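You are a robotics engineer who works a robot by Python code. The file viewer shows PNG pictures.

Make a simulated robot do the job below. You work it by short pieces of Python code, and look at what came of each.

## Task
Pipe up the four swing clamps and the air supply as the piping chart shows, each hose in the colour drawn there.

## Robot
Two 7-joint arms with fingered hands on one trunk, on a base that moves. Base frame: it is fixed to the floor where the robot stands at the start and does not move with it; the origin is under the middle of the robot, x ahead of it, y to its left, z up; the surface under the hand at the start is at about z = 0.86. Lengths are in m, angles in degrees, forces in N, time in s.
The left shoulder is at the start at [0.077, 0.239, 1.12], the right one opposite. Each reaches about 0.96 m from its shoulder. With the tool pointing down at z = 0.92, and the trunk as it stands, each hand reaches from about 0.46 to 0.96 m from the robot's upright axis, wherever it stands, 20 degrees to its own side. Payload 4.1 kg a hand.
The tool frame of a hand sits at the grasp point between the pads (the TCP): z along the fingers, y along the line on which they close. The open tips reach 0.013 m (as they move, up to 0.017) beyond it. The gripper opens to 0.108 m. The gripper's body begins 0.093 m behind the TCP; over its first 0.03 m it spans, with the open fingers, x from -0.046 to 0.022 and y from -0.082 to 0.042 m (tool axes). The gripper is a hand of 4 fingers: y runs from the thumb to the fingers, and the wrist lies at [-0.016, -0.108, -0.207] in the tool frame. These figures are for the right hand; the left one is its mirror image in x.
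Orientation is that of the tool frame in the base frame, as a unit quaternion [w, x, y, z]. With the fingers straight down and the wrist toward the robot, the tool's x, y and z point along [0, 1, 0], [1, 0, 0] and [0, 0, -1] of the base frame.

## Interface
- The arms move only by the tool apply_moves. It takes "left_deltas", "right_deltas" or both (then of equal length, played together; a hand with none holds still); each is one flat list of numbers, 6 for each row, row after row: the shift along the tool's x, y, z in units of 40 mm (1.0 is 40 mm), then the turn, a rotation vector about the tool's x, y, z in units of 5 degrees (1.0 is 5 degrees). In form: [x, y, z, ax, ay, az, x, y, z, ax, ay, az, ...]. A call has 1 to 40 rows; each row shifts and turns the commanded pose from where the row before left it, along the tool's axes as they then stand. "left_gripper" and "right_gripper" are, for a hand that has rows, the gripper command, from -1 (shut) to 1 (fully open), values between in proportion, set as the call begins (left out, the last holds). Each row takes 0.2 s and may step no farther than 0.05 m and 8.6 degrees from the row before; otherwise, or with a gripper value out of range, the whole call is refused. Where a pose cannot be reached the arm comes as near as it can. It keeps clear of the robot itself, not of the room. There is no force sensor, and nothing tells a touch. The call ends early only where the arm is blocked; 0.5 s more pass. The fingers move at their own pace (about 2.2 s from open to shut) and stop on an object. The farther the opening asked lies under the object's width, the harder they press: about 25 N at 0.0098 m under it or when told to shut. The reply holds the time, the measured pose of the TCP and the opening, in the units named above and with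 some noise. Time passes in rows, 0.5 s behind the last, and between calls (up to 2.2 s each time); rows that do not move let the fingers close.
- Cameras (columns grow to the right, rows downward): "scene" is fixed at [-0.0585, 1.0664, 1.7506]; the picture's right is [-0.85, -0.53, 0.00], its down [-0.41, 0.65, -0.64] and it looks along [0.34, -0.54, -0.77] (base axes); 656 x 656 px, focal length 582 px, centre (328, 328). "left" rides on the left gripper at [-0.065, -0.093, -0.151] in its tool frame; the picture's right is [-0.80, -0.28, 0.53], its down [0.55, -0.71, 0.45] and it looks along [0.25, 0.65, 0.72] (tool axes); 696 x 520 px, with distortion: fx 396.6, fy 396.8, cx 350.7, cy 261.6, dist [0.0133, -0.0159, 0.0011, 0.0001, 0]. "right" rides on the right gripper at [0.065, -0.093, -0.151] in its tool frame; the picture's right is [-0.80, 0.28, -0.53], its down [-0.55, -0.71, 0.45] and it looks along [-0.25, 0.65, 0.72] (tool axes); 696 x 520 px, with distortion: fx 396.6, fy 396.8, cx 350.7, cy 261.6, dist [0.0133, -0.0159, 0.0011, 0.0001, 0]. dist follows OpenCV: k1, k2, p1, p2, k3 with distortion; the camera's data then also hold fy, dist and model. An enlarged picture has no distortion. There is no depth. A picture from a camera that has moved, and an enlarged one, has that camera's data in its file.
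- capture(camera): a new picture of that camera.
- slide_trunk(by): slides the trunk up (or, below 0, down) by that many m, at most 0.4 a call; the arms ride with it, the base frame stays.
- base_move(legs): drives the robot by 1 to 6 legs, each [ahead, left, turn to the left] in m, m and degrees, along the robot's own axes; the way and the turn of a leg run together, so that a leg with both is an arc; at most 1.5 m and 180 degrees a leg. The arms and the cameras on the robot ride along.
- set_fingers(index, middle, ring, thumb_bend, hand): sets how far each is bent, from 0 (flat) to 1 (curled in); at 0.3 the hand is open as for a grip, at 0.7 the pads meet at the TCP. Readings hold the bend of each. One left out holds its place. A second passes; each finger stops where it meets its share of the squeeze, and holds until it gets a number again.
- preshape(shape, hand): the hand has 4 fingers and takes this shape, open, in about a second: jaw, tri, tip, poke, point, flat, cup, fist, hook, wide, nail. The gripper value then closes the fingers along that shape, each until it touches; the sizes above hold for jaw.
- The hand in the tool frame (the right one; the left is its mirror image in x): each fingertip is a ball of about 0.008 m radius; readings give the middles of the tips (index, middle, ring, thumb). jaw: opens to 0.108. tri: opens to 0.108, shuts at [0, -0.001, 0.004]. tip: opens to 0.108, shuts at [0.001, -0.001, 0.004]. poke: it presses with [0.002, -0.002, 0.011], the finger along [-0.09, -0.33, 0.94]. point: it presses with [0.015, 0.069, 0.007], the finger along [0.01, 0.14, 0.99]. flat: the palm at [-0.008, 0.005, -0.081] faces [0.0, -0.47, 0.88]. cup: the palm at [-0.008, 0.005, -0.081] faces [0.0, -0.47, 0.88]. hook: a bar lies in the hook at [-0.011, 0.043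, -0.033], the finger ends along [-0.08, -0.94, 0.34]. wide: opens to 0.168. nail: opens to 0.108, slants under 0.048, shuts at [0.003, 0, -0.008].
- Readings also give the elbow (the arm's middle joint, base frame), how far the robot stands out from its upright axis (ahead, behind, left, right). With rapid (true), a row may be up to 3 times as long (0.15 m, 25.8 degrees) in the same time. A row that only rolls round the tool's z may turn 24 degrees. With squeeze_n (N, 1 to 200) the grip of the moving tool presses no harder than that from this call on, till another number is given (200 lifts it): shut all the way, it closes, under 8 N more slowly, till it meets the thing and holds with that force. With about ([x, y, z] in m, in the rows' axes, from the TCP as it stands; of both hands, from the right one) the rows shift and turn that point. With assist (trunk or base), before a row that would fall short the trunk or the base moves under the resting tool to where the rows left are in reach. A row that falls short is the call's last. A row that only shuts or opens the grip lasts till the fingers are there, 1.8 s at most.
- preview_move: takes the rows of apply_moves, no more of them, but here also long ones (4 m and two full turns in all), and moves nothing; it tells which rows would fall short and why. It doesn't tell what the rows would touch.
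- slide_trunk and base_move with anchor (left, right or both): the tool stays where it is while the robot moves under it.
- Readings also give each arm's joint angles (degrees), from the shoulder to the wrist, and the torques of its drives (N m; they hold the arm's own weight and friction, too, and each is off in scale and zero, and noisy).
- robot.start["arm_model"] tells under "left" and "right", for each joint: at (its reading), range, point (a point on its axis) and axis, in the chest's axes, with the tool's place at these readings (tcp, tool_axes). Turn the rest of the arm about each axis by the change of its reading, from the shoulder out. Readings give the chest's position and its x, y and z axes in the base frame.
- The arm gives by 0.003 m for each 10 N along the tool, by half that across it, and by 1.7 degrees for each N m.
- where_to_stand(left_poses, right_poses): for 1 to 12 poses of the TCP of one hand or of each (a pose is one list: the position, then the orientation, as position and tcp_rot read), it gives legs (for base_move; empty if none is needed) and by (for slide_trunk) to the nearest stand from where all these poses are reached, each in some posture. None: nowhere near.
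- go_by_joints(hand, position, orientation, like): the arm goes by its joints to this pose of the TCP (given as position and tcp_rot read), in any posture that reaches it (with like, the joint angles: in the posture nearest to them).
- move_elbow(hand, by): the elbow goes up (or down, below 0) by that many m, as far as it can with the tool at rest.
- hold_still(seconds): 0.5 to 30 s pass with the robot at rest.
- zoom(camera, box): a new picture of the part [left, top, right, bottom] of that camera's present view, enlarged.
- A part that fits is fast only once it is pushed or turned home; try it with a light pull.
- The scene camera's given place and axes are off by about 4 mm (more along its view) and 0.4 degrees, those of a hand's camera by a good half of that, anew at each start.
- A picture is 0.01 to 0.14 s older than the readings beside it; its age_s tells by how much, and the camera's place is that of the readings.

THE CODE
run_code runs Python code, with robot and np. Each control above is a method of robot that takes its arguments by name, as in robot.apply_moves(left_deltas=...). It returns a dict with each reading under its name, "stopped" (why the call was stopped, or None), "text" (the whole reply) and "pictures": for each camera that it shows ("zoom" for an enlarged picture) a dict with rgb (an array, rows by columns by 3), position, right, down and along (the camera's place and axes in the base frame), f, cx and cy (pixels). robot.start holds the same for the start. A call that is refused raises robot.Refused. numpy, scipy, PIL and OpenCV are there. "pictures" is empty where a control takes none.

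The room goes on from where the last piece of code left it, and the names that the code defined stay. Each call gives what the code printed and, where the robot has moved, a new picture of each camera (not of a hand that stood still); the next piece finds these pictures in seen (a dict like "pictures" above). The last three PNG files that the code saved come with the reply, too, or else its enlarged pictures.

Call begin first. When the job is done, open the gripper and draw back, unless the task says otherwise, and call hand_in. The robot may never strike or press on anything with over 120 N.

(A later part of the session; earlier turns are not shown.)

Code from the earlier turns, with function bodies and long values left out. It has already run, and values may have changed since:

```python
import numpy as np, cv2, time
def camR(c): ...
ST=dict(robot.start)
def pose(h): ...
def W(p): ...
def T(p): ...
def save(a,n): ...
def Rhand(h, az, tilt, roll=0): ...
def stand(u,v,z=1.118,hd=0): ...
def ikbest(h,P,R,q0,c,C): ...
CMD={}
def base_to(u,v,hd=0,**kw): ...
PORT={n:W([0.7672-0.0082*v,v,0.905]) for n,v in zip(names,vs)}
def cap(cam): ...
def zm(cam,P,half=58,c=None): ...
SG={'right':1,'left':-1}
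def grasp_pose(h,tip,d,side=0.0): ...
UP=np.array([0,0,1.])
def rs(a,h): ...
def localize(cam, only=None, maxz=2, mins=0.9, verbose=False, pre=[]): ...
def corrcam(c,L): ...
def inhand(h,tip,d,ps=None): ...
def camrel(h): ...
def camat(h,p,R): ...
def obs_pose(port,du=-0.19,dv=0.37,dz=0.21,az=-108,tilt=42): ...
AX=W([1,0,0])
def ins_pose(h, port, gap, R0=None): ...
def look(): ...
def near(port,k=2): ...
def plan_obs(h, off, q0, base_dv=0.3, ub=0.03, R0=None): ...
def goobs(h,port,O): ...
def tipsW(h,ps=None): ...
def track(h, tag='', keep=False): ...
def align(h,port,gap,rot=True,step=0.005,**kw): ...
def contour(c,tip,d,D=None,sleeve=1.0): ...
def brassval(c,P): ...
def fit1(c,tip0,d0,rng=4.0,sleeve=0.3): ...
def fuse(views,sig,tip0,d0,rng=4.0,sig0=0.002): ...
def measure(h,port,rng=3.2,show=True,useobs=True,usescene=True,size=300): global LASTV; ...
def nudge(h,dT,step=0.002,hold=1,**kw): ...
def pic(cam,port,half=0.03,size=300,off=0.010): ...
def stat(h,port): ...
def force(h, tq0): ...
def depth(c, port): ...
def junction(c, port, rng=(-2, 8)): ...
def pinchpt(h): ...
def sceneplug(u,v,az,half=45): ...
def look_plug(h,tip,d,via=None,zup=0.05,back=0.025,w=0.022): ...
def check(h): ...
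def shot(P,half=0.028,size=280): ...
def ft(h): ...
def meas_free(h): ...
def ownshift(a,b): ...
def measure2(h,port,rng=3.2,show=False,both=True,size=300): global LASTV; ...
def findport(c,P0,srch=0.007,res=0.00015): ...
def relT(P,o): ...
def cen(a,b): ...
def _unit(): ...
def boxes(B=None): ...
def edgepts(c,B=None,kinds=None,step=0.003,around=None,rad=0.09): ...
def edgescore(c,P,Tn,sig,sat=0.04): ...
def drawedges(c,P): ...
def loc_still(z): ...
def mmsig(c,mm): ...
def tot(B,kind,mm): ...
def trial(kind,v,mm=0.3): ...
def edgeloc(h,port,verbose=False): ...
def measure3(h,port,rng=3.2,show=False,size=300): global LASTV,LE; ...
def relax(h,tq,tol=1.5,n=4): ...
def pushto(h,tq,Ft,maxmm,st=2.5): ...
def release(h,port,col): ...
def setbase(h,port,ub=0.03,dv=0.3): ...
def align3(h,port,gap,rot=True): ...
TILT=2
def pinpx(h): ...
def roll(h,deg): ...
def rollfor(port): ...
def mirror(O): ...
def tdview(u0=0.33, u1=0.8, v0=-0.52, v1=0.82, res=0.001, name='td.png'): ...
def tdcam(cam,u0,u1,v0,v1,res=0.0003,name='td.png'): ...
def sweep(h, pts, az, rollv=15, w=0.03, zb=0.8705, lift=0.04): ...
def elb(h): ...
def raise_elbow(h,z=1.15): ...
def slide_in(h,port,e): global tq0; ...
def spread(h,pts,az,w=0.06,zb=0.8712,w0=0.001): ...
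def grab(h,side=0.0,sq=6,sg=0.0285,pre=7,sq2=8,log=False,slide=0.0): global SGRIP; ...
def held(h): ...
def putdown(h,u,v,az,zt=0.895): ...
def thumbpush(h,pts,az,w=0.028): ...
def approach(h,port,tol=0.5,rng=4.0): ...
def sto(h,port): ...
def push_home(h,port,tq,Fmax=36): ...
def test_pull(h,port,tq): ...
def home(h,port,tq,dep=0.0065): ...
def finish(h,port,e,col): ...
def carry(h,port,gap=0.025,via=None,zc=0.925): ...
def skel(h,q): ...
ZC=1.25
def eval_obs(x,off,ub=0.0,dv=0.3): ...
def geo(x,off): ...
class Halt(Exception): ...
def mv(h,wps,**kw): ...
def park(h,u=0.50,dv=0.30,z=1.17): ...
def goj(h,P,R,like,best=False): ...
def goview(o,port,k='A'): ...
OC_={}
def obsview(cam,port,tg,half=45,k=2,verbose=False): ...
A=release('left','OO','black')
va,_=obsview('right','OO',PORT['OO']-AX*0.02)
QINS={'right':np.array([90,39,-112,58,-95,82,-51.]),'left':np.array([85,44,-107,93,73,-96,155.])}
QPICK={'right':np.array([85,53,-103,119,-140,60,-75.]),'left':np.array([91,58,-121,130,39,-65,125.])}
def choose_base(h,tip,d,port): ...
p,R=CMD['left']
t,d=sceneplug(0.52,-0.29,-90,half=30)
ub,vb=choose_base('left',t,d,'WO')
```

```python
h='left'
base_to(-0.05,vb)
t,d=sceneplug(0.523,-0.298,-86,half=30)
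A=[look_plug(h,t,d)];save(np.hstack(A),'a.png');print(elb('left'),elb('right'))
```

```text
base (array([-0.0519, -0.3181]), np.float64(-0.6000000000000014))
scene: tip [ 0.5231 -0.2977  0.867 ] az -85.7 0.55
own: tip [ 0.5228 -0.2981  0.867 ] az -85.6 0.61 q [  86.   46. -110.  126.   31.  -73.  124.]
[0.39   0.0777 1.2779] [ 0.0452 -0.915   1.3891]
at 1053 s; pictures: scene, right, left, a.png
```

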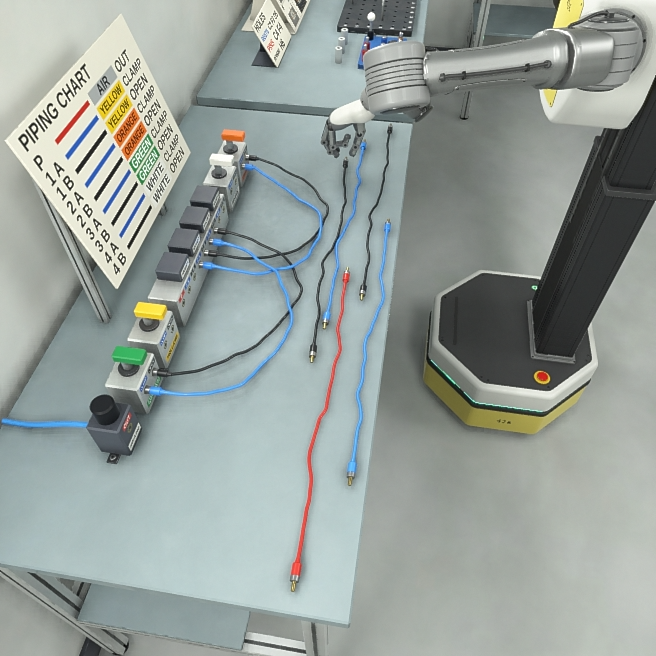

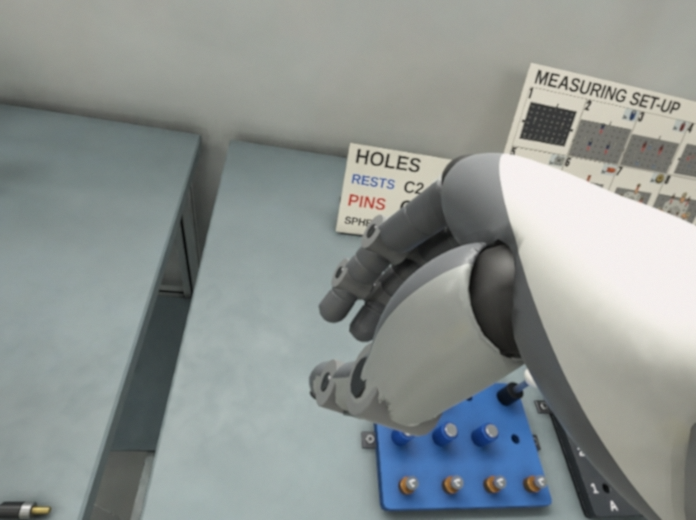

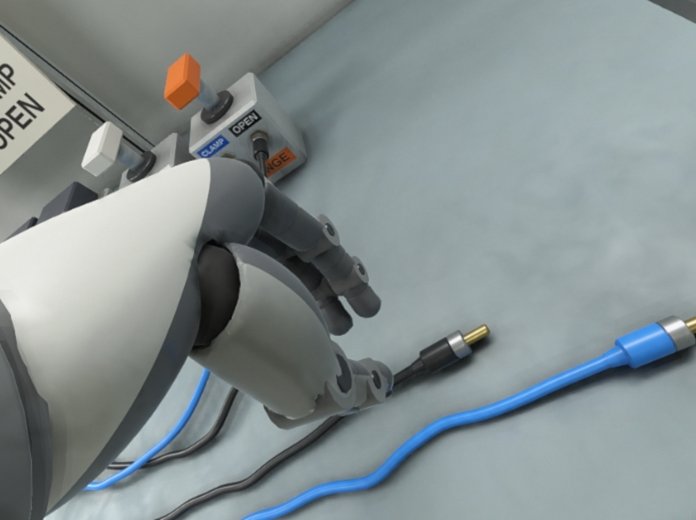

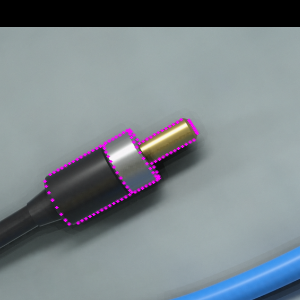

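```python
A=[grab(h,sq2=9)];print(held(h));save(np.hstack(A),'a.png')
```

```text
press [ 1.  -0.9 -7.1] steps 0 tips z [0.8698 0.8693 0.8699] [399.1 324.8]
   closed w 0.0079 [ -8.4  10.7   3.9  10.2  11.8   3.9  -0.3 -15.    3. ] [399.9 328.1]
   40 w 0.0067 [ -9.    9.5   4.5   8.9  11.3   3.8   0.8 -14.7   3.4] [400.5 328.6]
held? score 0.54 tip [-26.9  -2.9   7.3] dir [-0.998 -0.017  0.039] w 0.0067 [  9.5  11.3 -14.7]
True
at 1063 s; pictures: scene, left, a.png
```

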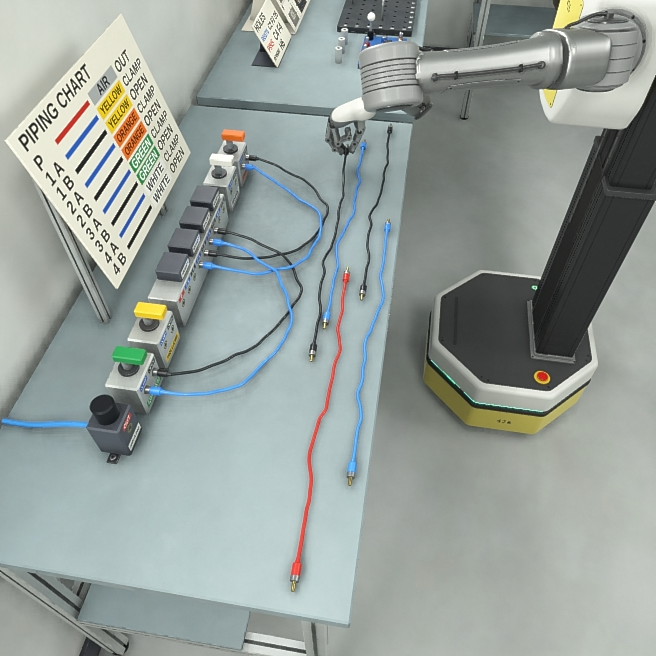

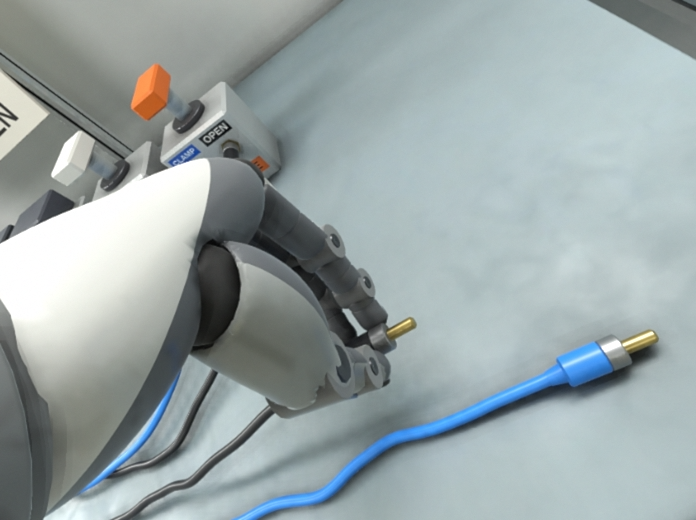

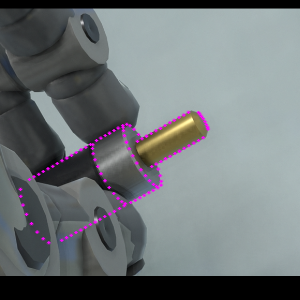

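```python
port='WO'
A=[carry(h,port,via=[(W([0.60,-0.20,0.935]),Rhand(h,-50,TILT)),(W([0.65,-0.11,0.935]),Rhand(h,-12,TILT))])];print(held(h))
goview('right',port)
save(np.hstack(A),'a.png')
```

```text
left at [ 0.7102 -0.0934  0.9163] err mm [1.1 0.3 0.7] deg [-0.1 -0.2  0.2] w 0.0078 q [ 82.  35. -95.  71.  78. -89. 147.]
held? score 0.53 tip [-24.4  -3.1   6.7] dir [-0.997 -0.032  0.047] w 0.0078 [  8.8  11.3 -14.9]
True
right q [  52.   55.  -69.   84.  -26.   47. -152.] elbow [ 0.2869 -0.8128  1.1384]
watcher q [  50.   53.  -70.   81.  -27.   47. -154.] elbow [ 0.2886 -0.8063  1.1221]
at 1075 s; pictures: scene, right, left, a.png
```

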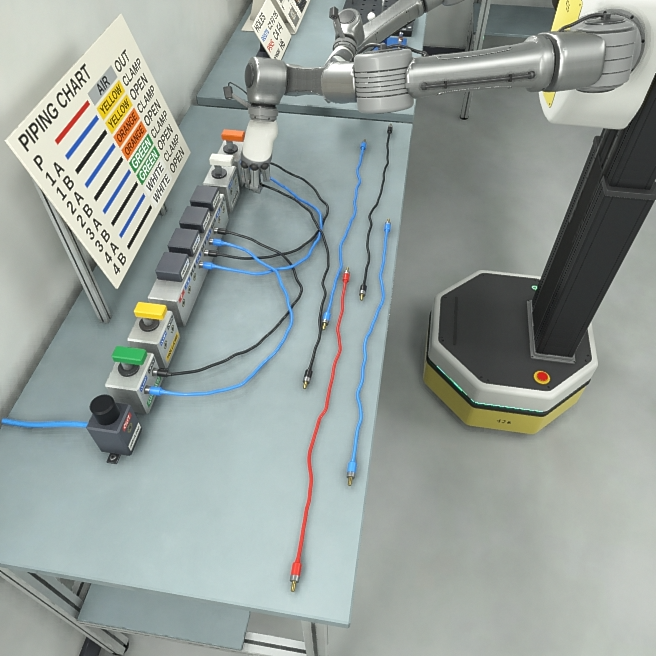

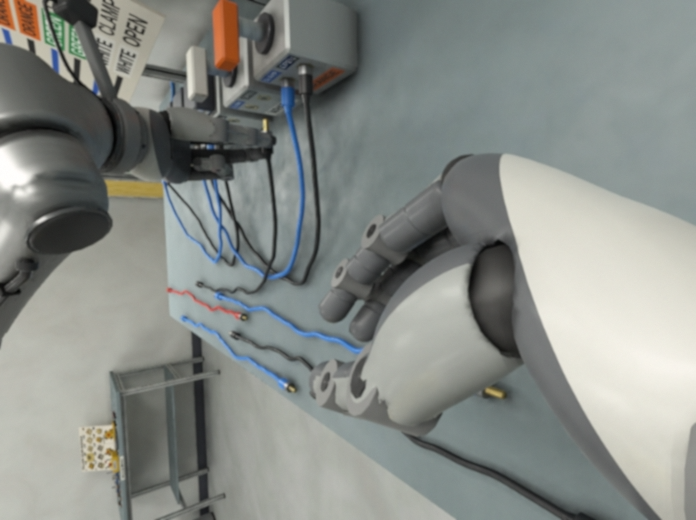

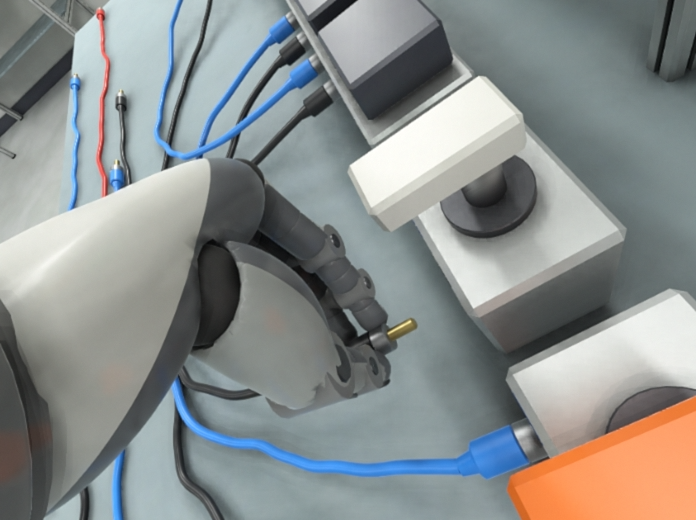

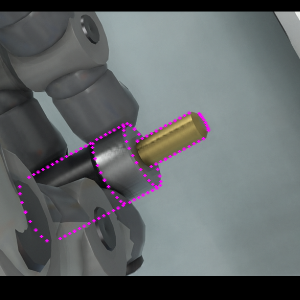

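```python
print([j['range'] for j in robot.start['arm_model']['left']['joints']] if 'joints' in robot.start['arm_model']['left'] else robot.start['arm_model']['left'].keys())
e=approach(h,port); save(LASTV,'b.png'); print(e, ST['left_joint angles'])
```

```text
dict_keys(['at', 'range', 'point', 'axis', 'slides', 'tcp', 'tool_axes'])
Traceback (most recent call last):
  File "code87", line 3, in approach
    t,d=measure3(h,port,rng=rng)
        ~~~~~~~~^^^^^^^^^^^^^^^^
  File "code56", line 31, in measure3
    z=corrcam(zm(h,tg-dg*0.005,75),LE);va,L=obsview(o,port,tg)
                                            ~~~~~~~^^^^^^^^^^^
  File "code103", line 5, in obsview
    L=localize(cam,only=near(port,k+1),pre=[z],verbose=verbose,mins=0.78,maxz=1)
                        ~~~~^^^^^^^^^^
  File "code27", line 3, in near
    i=names.index(port);return names[max(0,i-k):i+k+1]
ValueError: 'WO' is not in list
at 1075 s; pictures: 2039_zoom.png, 2041_zoom.png, 2043_zoom.png
```

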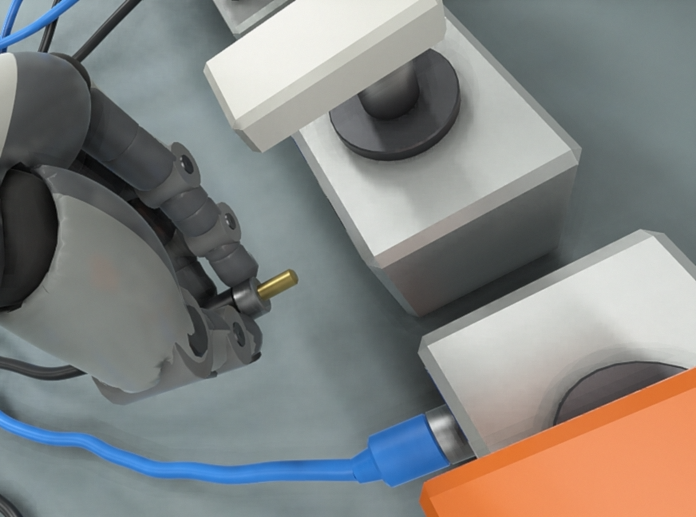

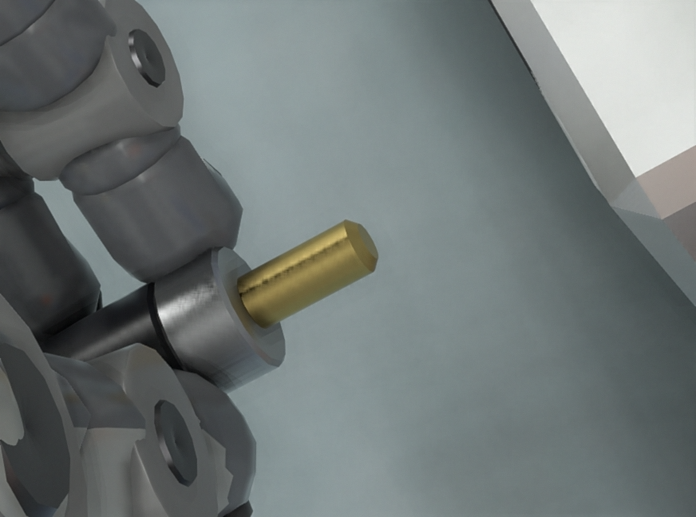

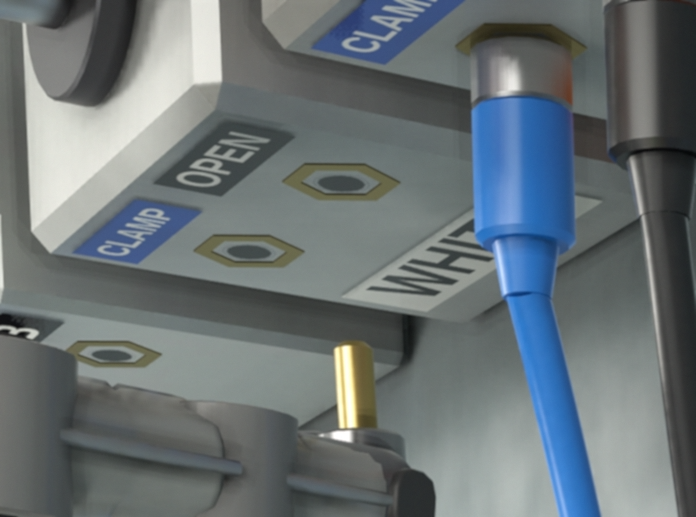

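```python
names=sorted(PORT,key=lambda k:-T(PORT[k])[1]);print(names,list(PORT)==names)
print(robot.start['arm_model']['left']['range'])
e=approach(h,port); save(LASTV,'b.png'); print(e, ST['left_joint angles'])
```

```text
['AIR', 'GC', 'GO', 'YC', 'YO', 'P', '1A', '1B', '2A', '2B', '3A', '3B', '4A', '4B', 'WC', 'WO', 'OC', 'OO'] True
[[-66.0, 170.0], [-23.0, 147.0], [-147.0, 147.0], [2.0, 144.0], [-164.0, 164.0], [-115.0, 115.0], [-172.0, 172.0]]
tip-port [-24.37  -0.04  -0.73] az,el [-2.3  3.9] [('l', 0.53, -0.0, 0.0), ('r', 0.42, 0.0, -0.0)] n 3 edge 0.65 [ 2.6 -1.6  1. ] inhand [-23.6  -1.7   9.5] w 0.0064
tip-port [-5.22 -1.97 -0.57] az,el [-0.7 -0.6] [('l', 0.46, -0.0, -0.3), ('r', 0.46, 0.0, 0.3)] n 1 edge 0.64 [ 2.4 -1.8  0.4] inhand [-23.7  -2.9   6.4] w 0.0069
tip-port [-6.24 -0.18 -0.17] az,el [ 0.5 -1.4] [('l', 0.46, -0.0, -0.1), ('r', 0.45, 0.0, 0.2)] n 1 edge 0.66 [ 1.2 -2.   1.1] inhand [-26.   -3.1   8. ] w 0.0085
[-0.0062 -0.0002 -0.0002] [82.6, 29.2, -94.2, 57.1, 81.1, -91.8, 139.1]
at 1079 s; pictures: scene, left, b.png
```

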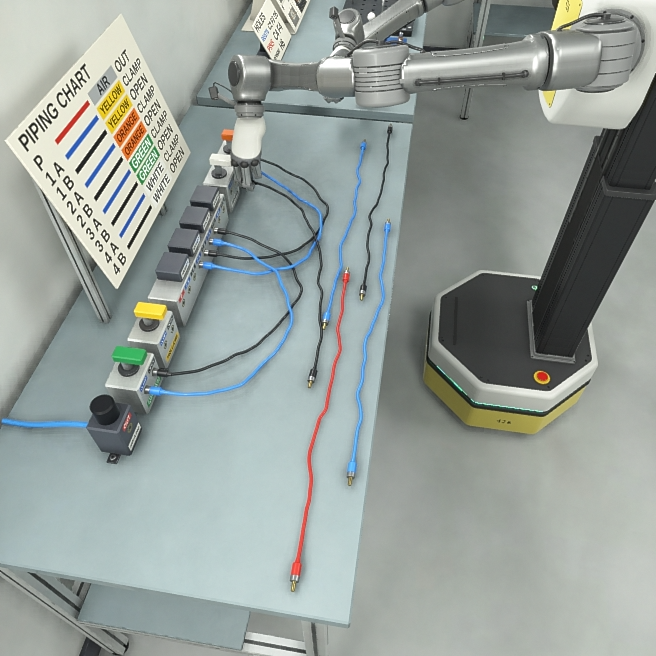

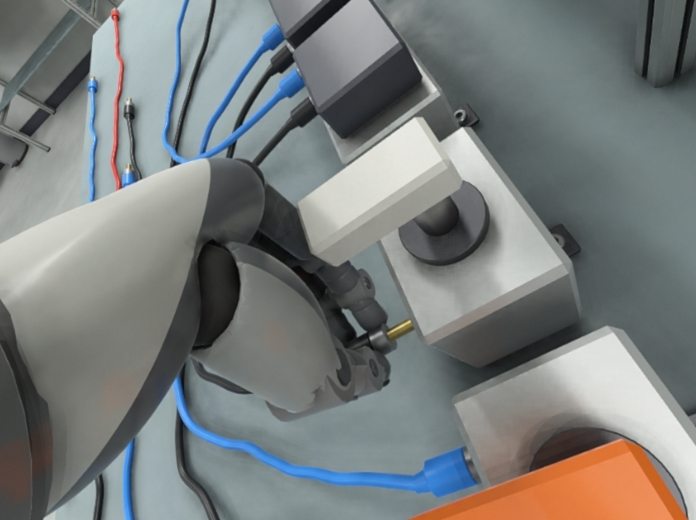

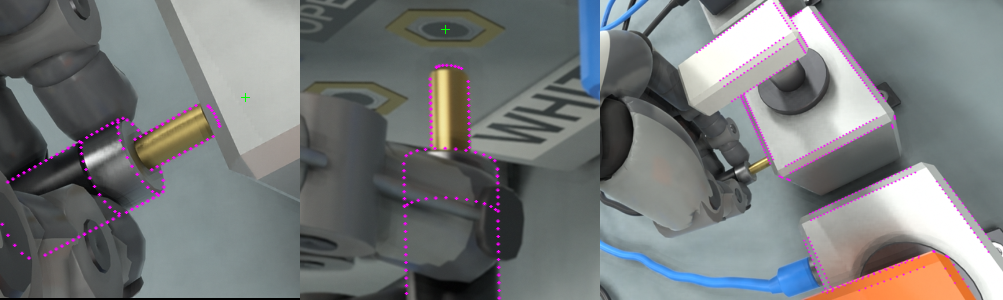

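```python
finish(h,port,e,'black')
```

```text
[(-0.5, -0.0), (0.5, 0.2), (1.5, 0.9), (2.5, 1.9), (4.0, 3.3), (5.5, 4.2), (7.0, 3.2), (8.5, 4.0), (9.7, 4.8), (10.9, 7.7)] [ 7.7  0.8 -1.8]
relax [-0.6  1.9 -1. ]
standoff before (6.2, 1.37)
closed [ 0.3  0.2 -0.9] 0.0034 [ -9.2   9.1   3.9   8.6   5.6   5.   -0.4 -15.1   3.1]
push [(2.5, 5.8), (5.0, 9.8), (7.5, 13.3), (10.0, 16.3), (12.2, 14.0), (14.7, 19.6), (15.6, 23.3)]
(-1.55, 0.75) [23.3  0.2 -4.3] | 
pull [(4.0, 15.1), (8.0, 4.8), (11.6, -8.2)] push [(4.0, 2.8), (8.0, 13.0), (11.5, 22.5)]
relax [ 2.4  0.6 -0.6] standoff pulled (0.85, 1.33)
standoff (1.15, 1.38) 2 (0.5, 1.1)
at 1123 s; pictures: scene, left, a.png
```

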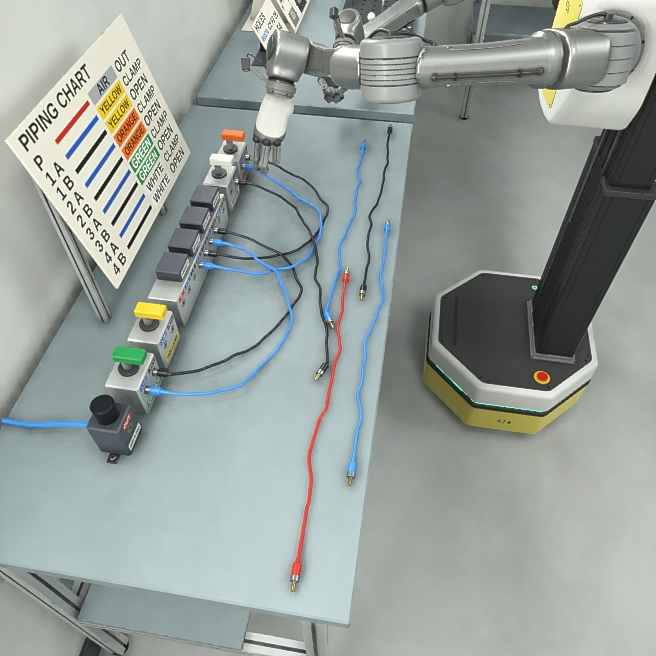

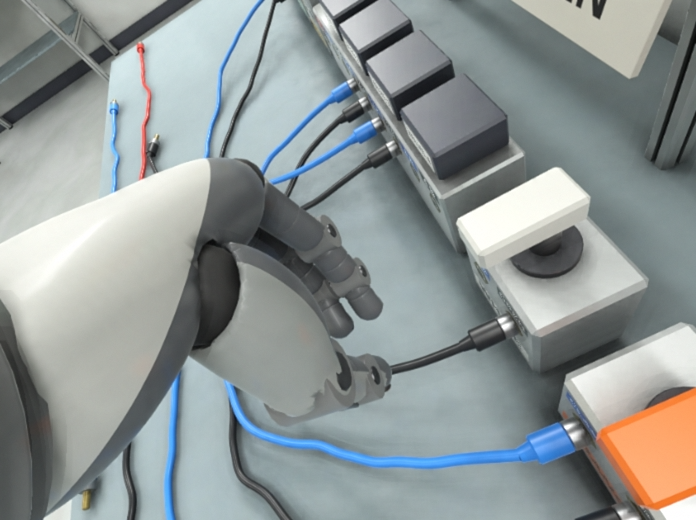

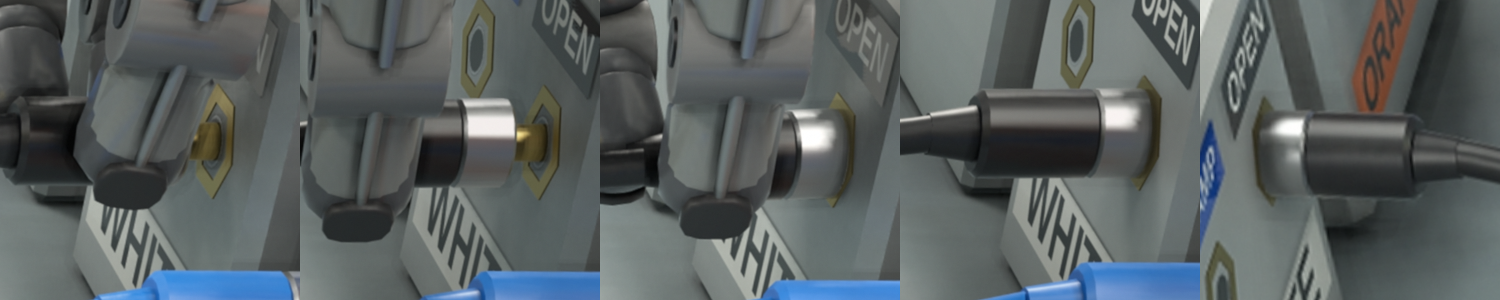

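```python
park('left',dv=0.36);park('right',dv=0.30);tdview()
```

```text
left q [ 25. 120. -26. 144.  68. -41.  97.] elbow [0.0273 0.2551 1.4383]
right q [  84.  103.  -70.  128.  -99.   59. -100.] elbow [ 0.0974 -0.9126  1.3867]
at 1131 s; pictures: scene, right, left, td.png
```

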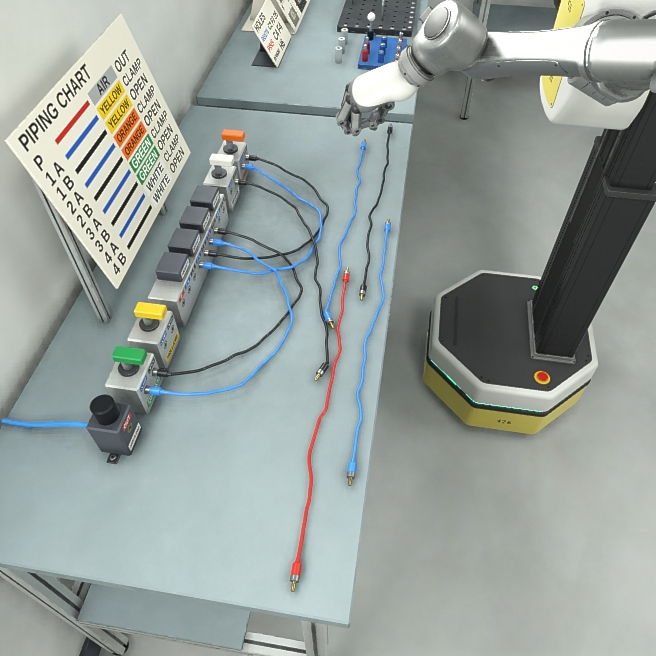

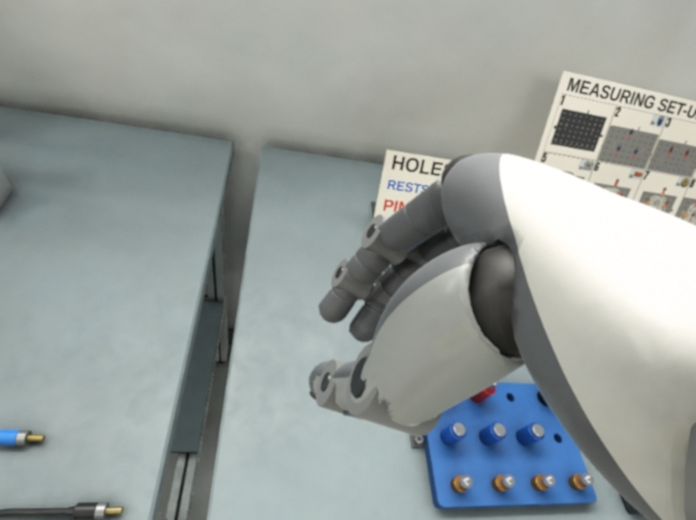

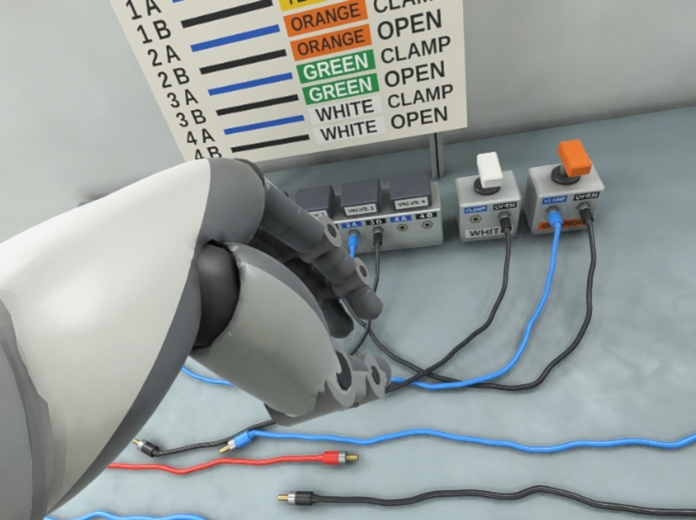

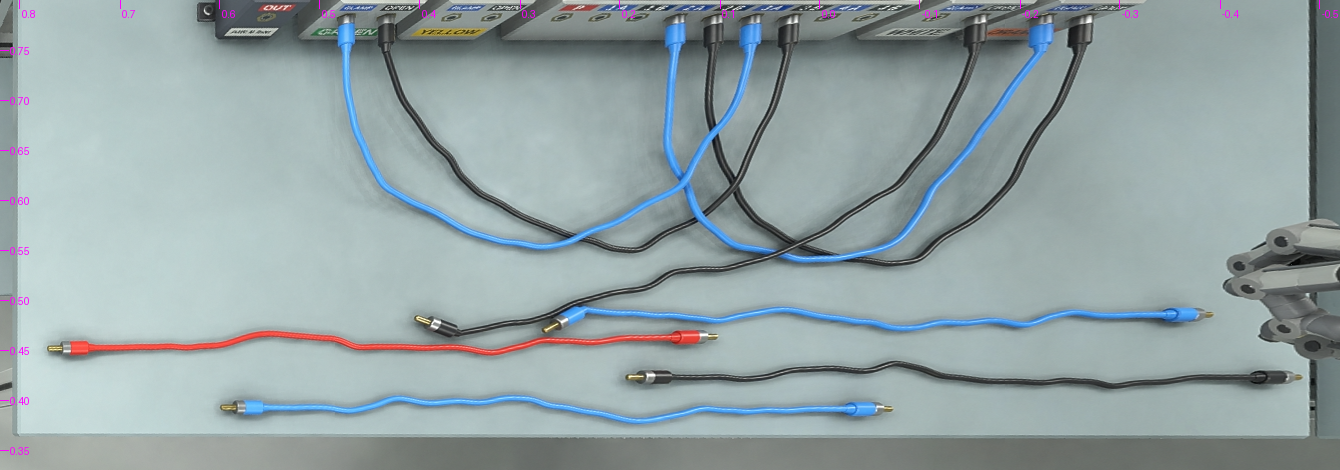

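```python
t,d=sceneplug(0.485,0.403,65,half=40)
ub,vb=choose_base('right',t,d,'4B');print(ub,vb)
tdview(0.36,0.60,0.0,0.56,0.0005)
```

```text
scene: tip [0.4823 0.4066 0.867 ] az 69.6 0.55
[(35, -0.03, 0.38, 35, 37, 109, 39), (34, -0.03, 0.3, 36, 34, 98, 38), (33, 0.02, 0.3, 33, 34, 104, 57), (29, 0.02, 0.38, 29, 36, 115, 57)]
-0.03 0.3882405615705116
at 1131 s; pictures: td.png
```

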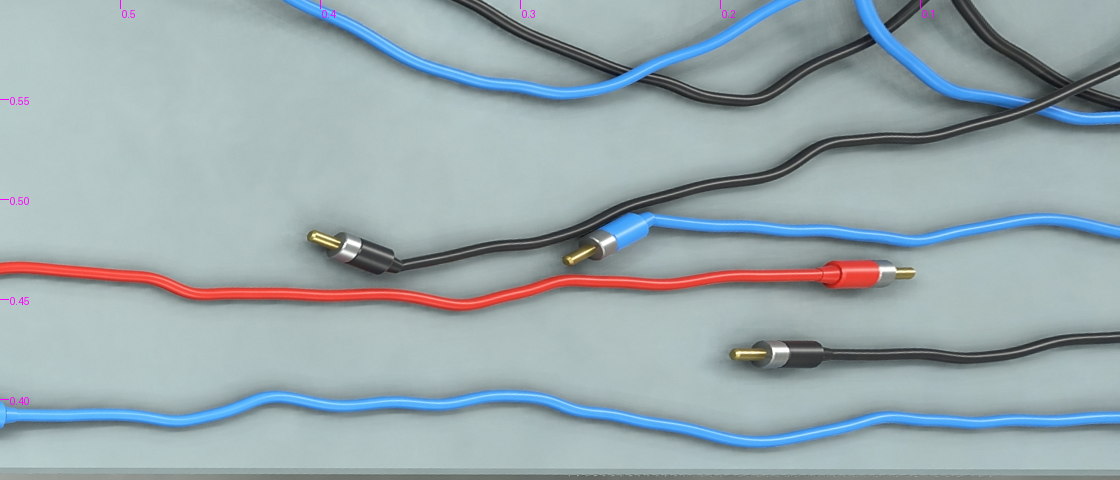

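```python
h='right'
base_to(-0.04,0.37)
sweep(h,[(0.470,0.440),(0.440,0.435),(0.438,0.36),(0.442,0.29),(0.446,0.265)],90)
print(elb(h),ST['right_joint angles'])
tdcam('right',0.38,0.54,0.2,0.5)
```

```text
base (array([-0.0418,  0.3793]), np.float64(-0.8000000000000007))
down [-0.1 -0.2 -0.1] [[0.4696 0.4486 0.8708]
 [0.4693 0.4292 0.8704]
 [0.4252 0.4374 0.8829]]
end [-1.2 -0.1 -2.2]
[ 0.3741 -0.0554  1.2792] [81.9, 52.0, -90.2, 121.0, -120.4, 71.9, -87.1]
at 1153 s; pictures: scene, right, left, td.png
```

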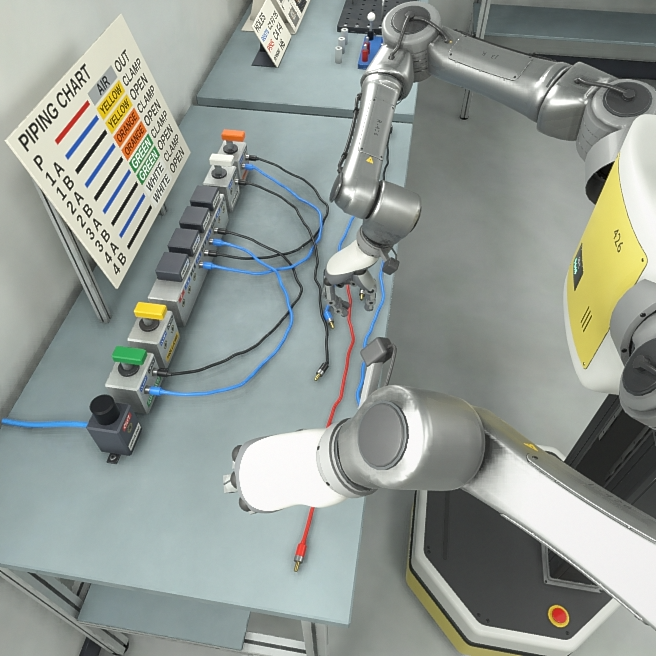

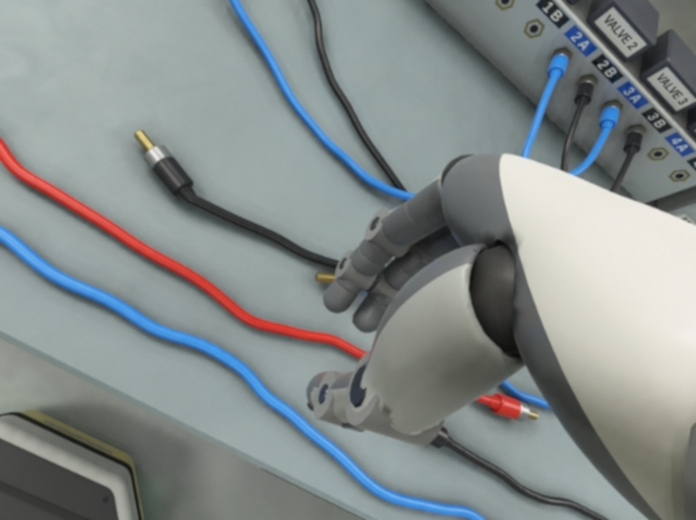

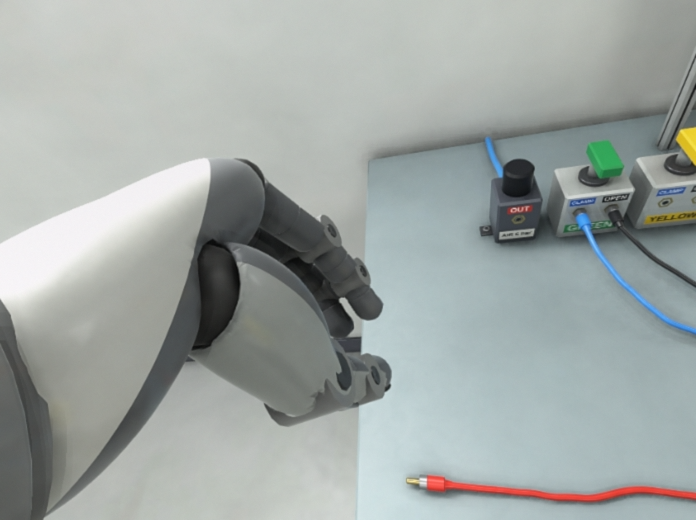

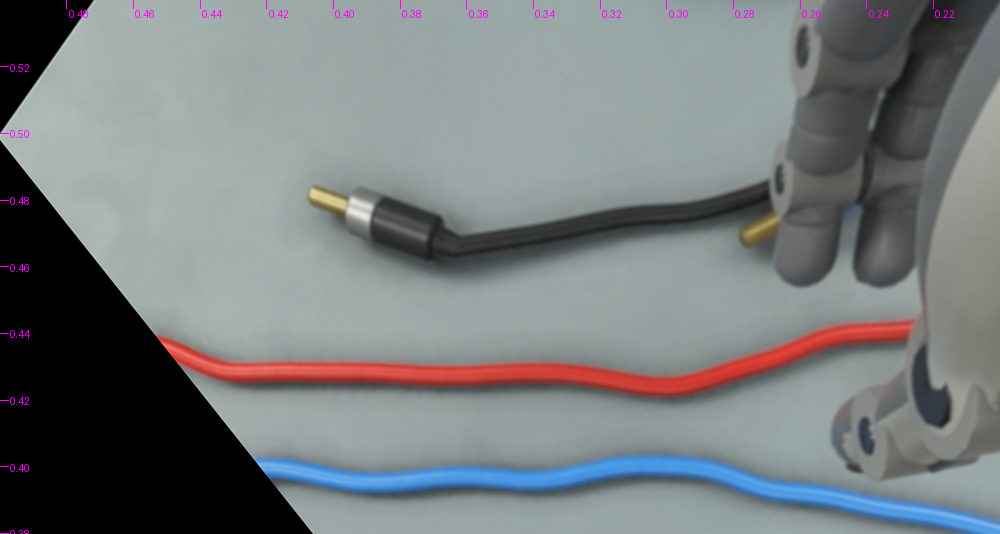

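```python
A=[look_plug(h,t,d)];A.append(grab(h,sq2=9));print(held(h));save(np.hstack(A),'a.png')
```

```text
own: tip [0.4801 0.4067 0.867 ] az 69.9 0.51 q [  85.   31.  -89.  114. -130.   93.  -56.]
press [-0.   1.6 -7. ] steps 0 tips z [0.87   0.869  0.8701] [296.6 328.5]
   closed w 0.008 [  8.8  11.5   3.9  -9.5  11.4   4.5   0.3 -14.5   3.3] [299.1 324.1]
   40 w 0.0067 [  8.8  12.2   3.5  -8.7  10.7   3.7  -0.3 -13.5   3.7] [298.4 324.8]
held? score 0.54 tip [27.2 -1.2  6.4] dir [0.998 0.03  0.012] w 0.0067 [ 12.2  10.7 -13.5]
True
at 1165 s; pictures: scene, right, a.png
```

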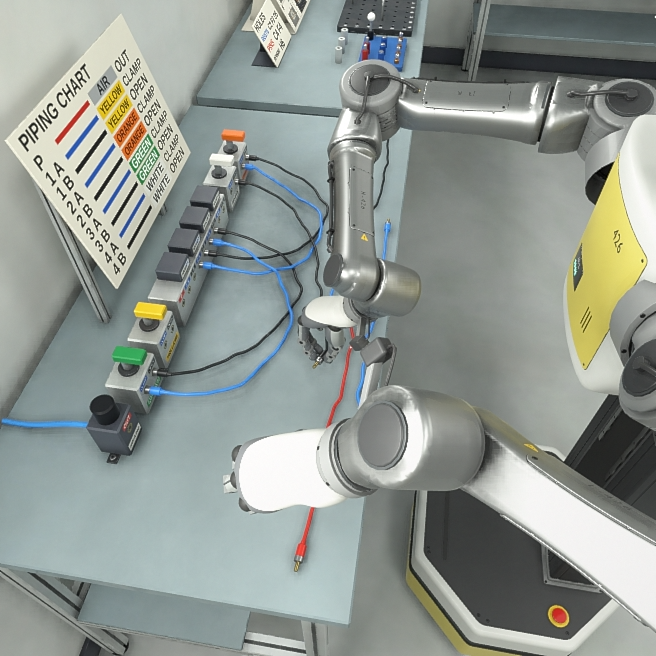

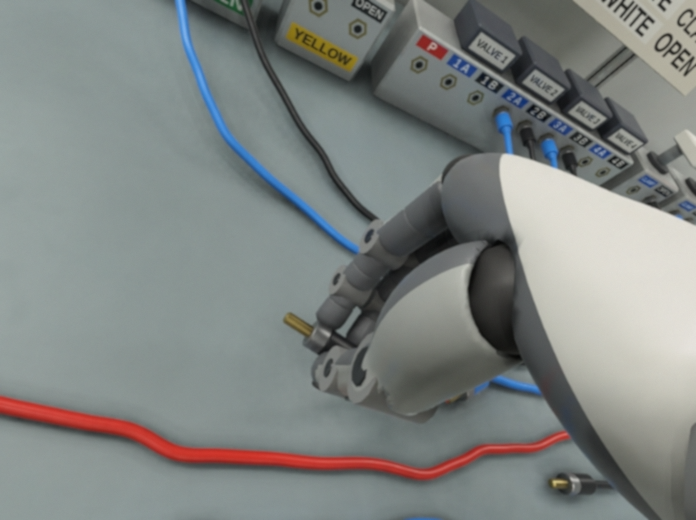

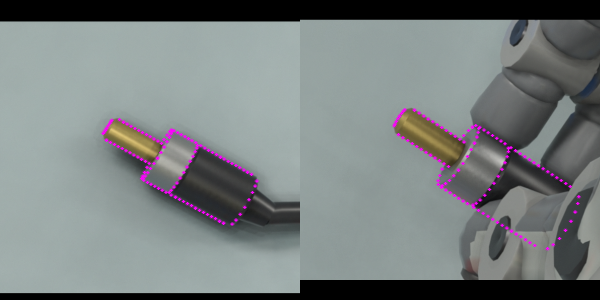

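```python
port='4B'
mv(h,[(np.r_[CMD[h][0][:2],0.94],CMD[h][1]),(W([0.55,0.33,0.955]),Rhand(h,45,TILT)),(W([0.61,0.24,0.96]),Rhand(h,15,TILT))],step=0.012,ang=4,hold=1)
print(held(h));base_to(0.01,0.31);print(held(h),T(pose(h)[0]))
A=[check(h)];save(np.hstack(A),'a.png')
```

```text
right at [0.61   0.2397 0.9595] err mm [-0.  -0.3 -0.5] deg [ 0.3 -0.1 -0.1] w 0.0067 q [  85.   35.  -85.   79. -114.  103.  -44.]
True
base (array([0.0118, 0.3088]), np.float64(-0.40000000000000213))
True [0.6626 0.1715 0.9586]
held? score 0.55 tip [28.2  0.   6. ] dir [0.998 0.034 0.009] w 0.0072 [ 12.2  10.7 -13.5]
at 1172 s; pictures: scene, right, left, a.png
```

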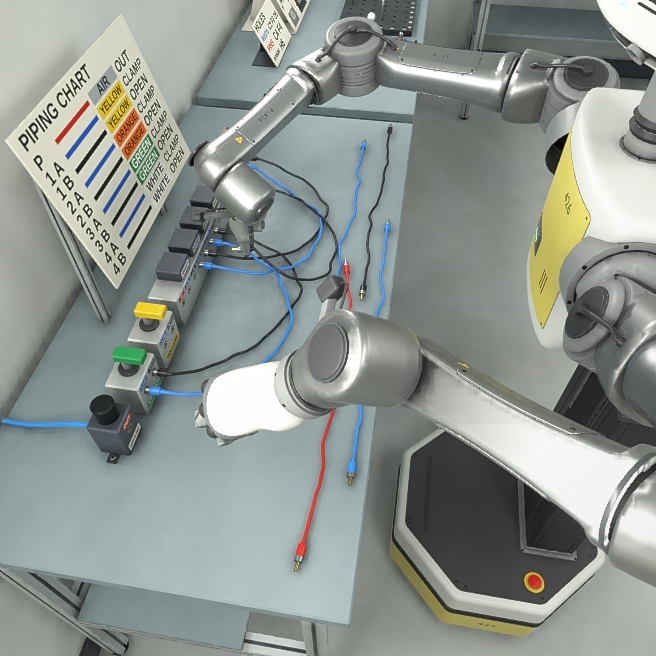

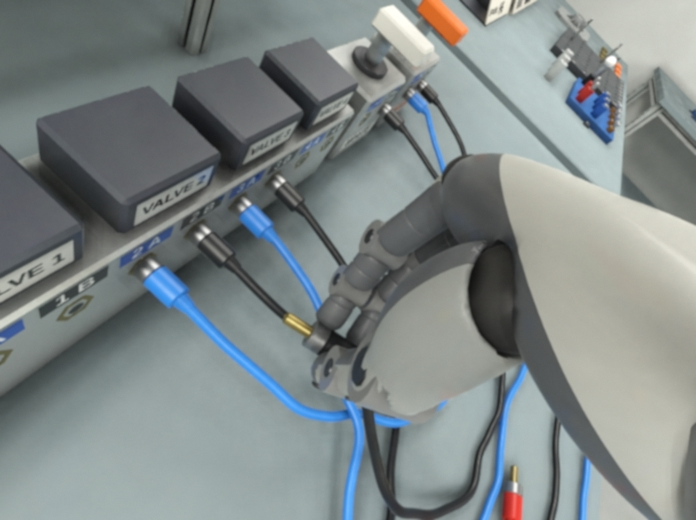

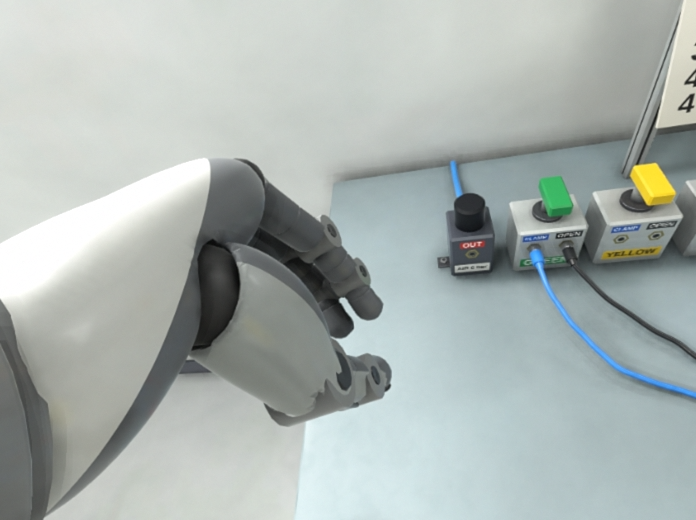

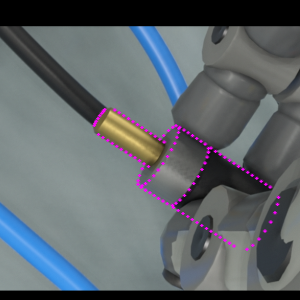

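```python
A=[carry(h,port,via=[(W([0.675,0.08,0.955]),Rhand(h,3,TILT)),(W([0.68,0.02,0.945]),Rhand(h,0,TILT))])];print(held(h))
goview('left',port)
save(np.hstack(A),'a.png')
```

```text
right at [0.7064 0.0059 0.9161] err mm [-1.7 -1.4  0.6] deg [-0.2 -0.1 -0.1] w 0.0071 q [  80.   44.  -89.   67. -113.   94.  -52.]
held? score 0.55 tip [29.1  0.5  5.9] dir [0.998 0.026 0.014] w 0.0071 [ 12.2  10.7 -13.5]
True
left q [ 57.  58. -66. 115. 125. -26.  69.] elbow [0.3708 0.8051 1.1749]
watcher q [ 54.  56. -66. 113. 125. -26.  66.] elbow [0.3664 0.7987 1.1502]
at 1182 s; pictures: scene, right, left, a.png
```

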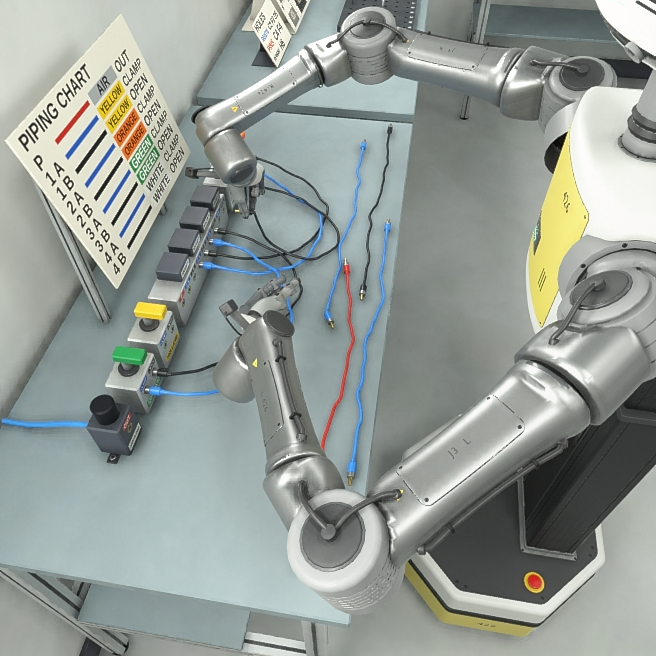

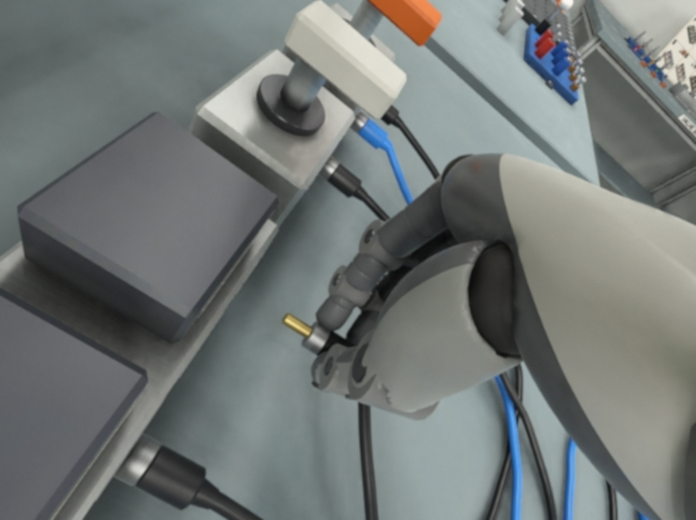

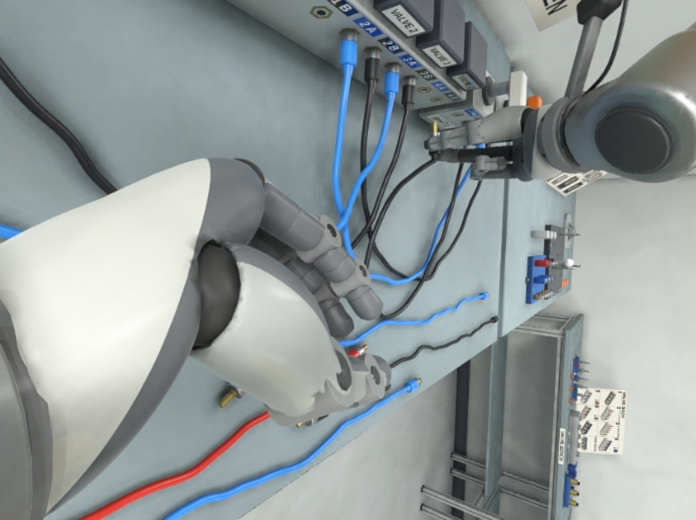

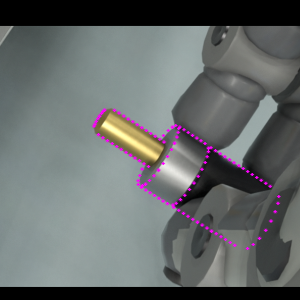

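```python
e=approach(h,port); save(LASTV,'b.png'); print(e, ST[h+'_joint angles'])
```

```text
tip-port [-25.08  -2.65  -3.68] az,el [-0.6 -2.4] [('r', 0.56, 0.1, -0.2), ('l', 0.44, -0.0, 0.2)] n 3 edge 0.58 [ 0.   0.4 -1.5] inhand [29.6  1.1  8.6] w 0.0052
tip-port [-5.4   0.19  0.35] az,el [-0.   1.5] [('r', 0.55, 0.0, -0.2), ('l', 0.47, -0.0, 0.2)] n 2 edge 0.59 [-1.1  0.5  0.1] inhand [29.8  2.4 10.3] w 0.0053
[-0.0054  0.0002  0.0003] [81.4, 43.2, -90.4, 64.0, -113.2, 91.8, -51.8]
at 1184 s; pictures: scene, right, b.png
```

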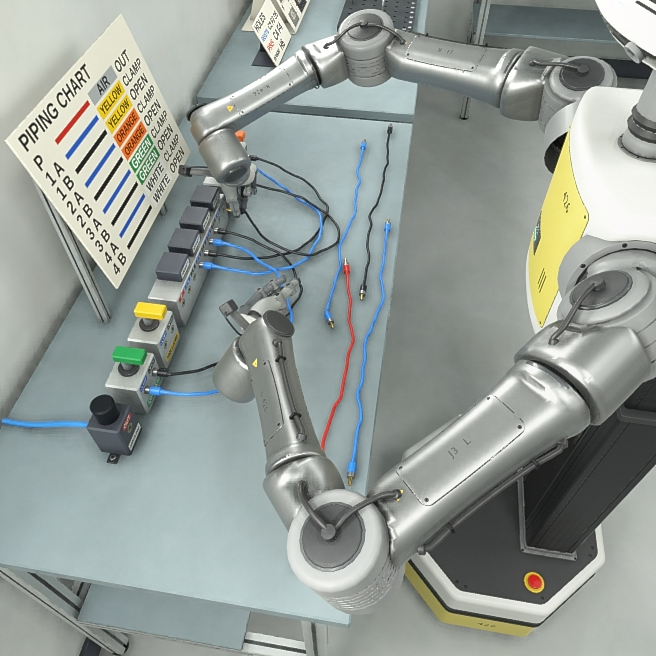

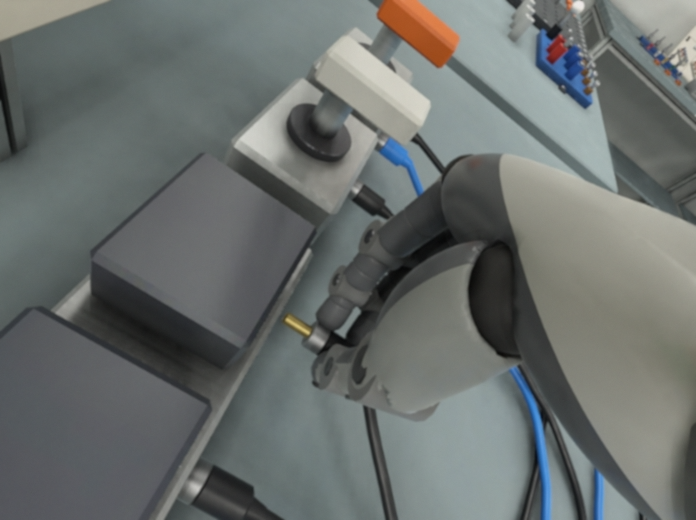

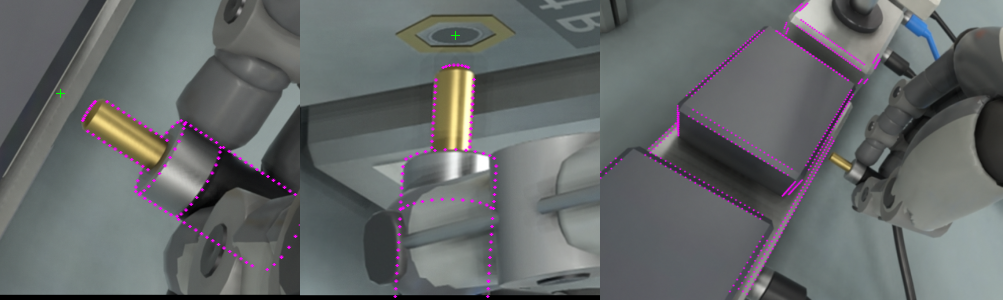

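```python
finish(h,port,e,'black')
```

```text
[(-0.5, -0.1), (0.5, 0.2), (1.5, 0.2), (2.5, 0.5), (4.0, 1.7), (5.5, 3.4), (7.0, 4.4), (8.5, 3.5), (9.7, 4.5), (10.9, 5.6)] [ 5.6 -0.1 -0.1]
relax [ 0.1 -0.2  0. ]
standoff before (6.5, 0.82)
closed [ 1.   0.9 -0.4] 0.0018 [ 10.7   9.9   5.2  -8.7   5.2   3.4   0.3 -13.8   2.4]
push [(2.5, 8.9), (5.0, 11.6), (7.5, 15.6), (10.0, 11.8), (12.5, 15.0), (15.0, 19.5), (15.9, 21.8)]
(0.9, 1.49) [21.8 -0.  -0.3] | 
pull [(4.0, 11.7), (8.0, 2.3), (10.6, -3.8)] push [(4.0, 5.7), (8.0, 13.2), (11.4, 22.7)]
relax [2.2 1.1 0.2] standoff pulled (3.0, 1.19)
standoff (0.8, 1.44) 2 (0.65, 1.13)
at 1224 s; pictures: scene, right, a.png
```

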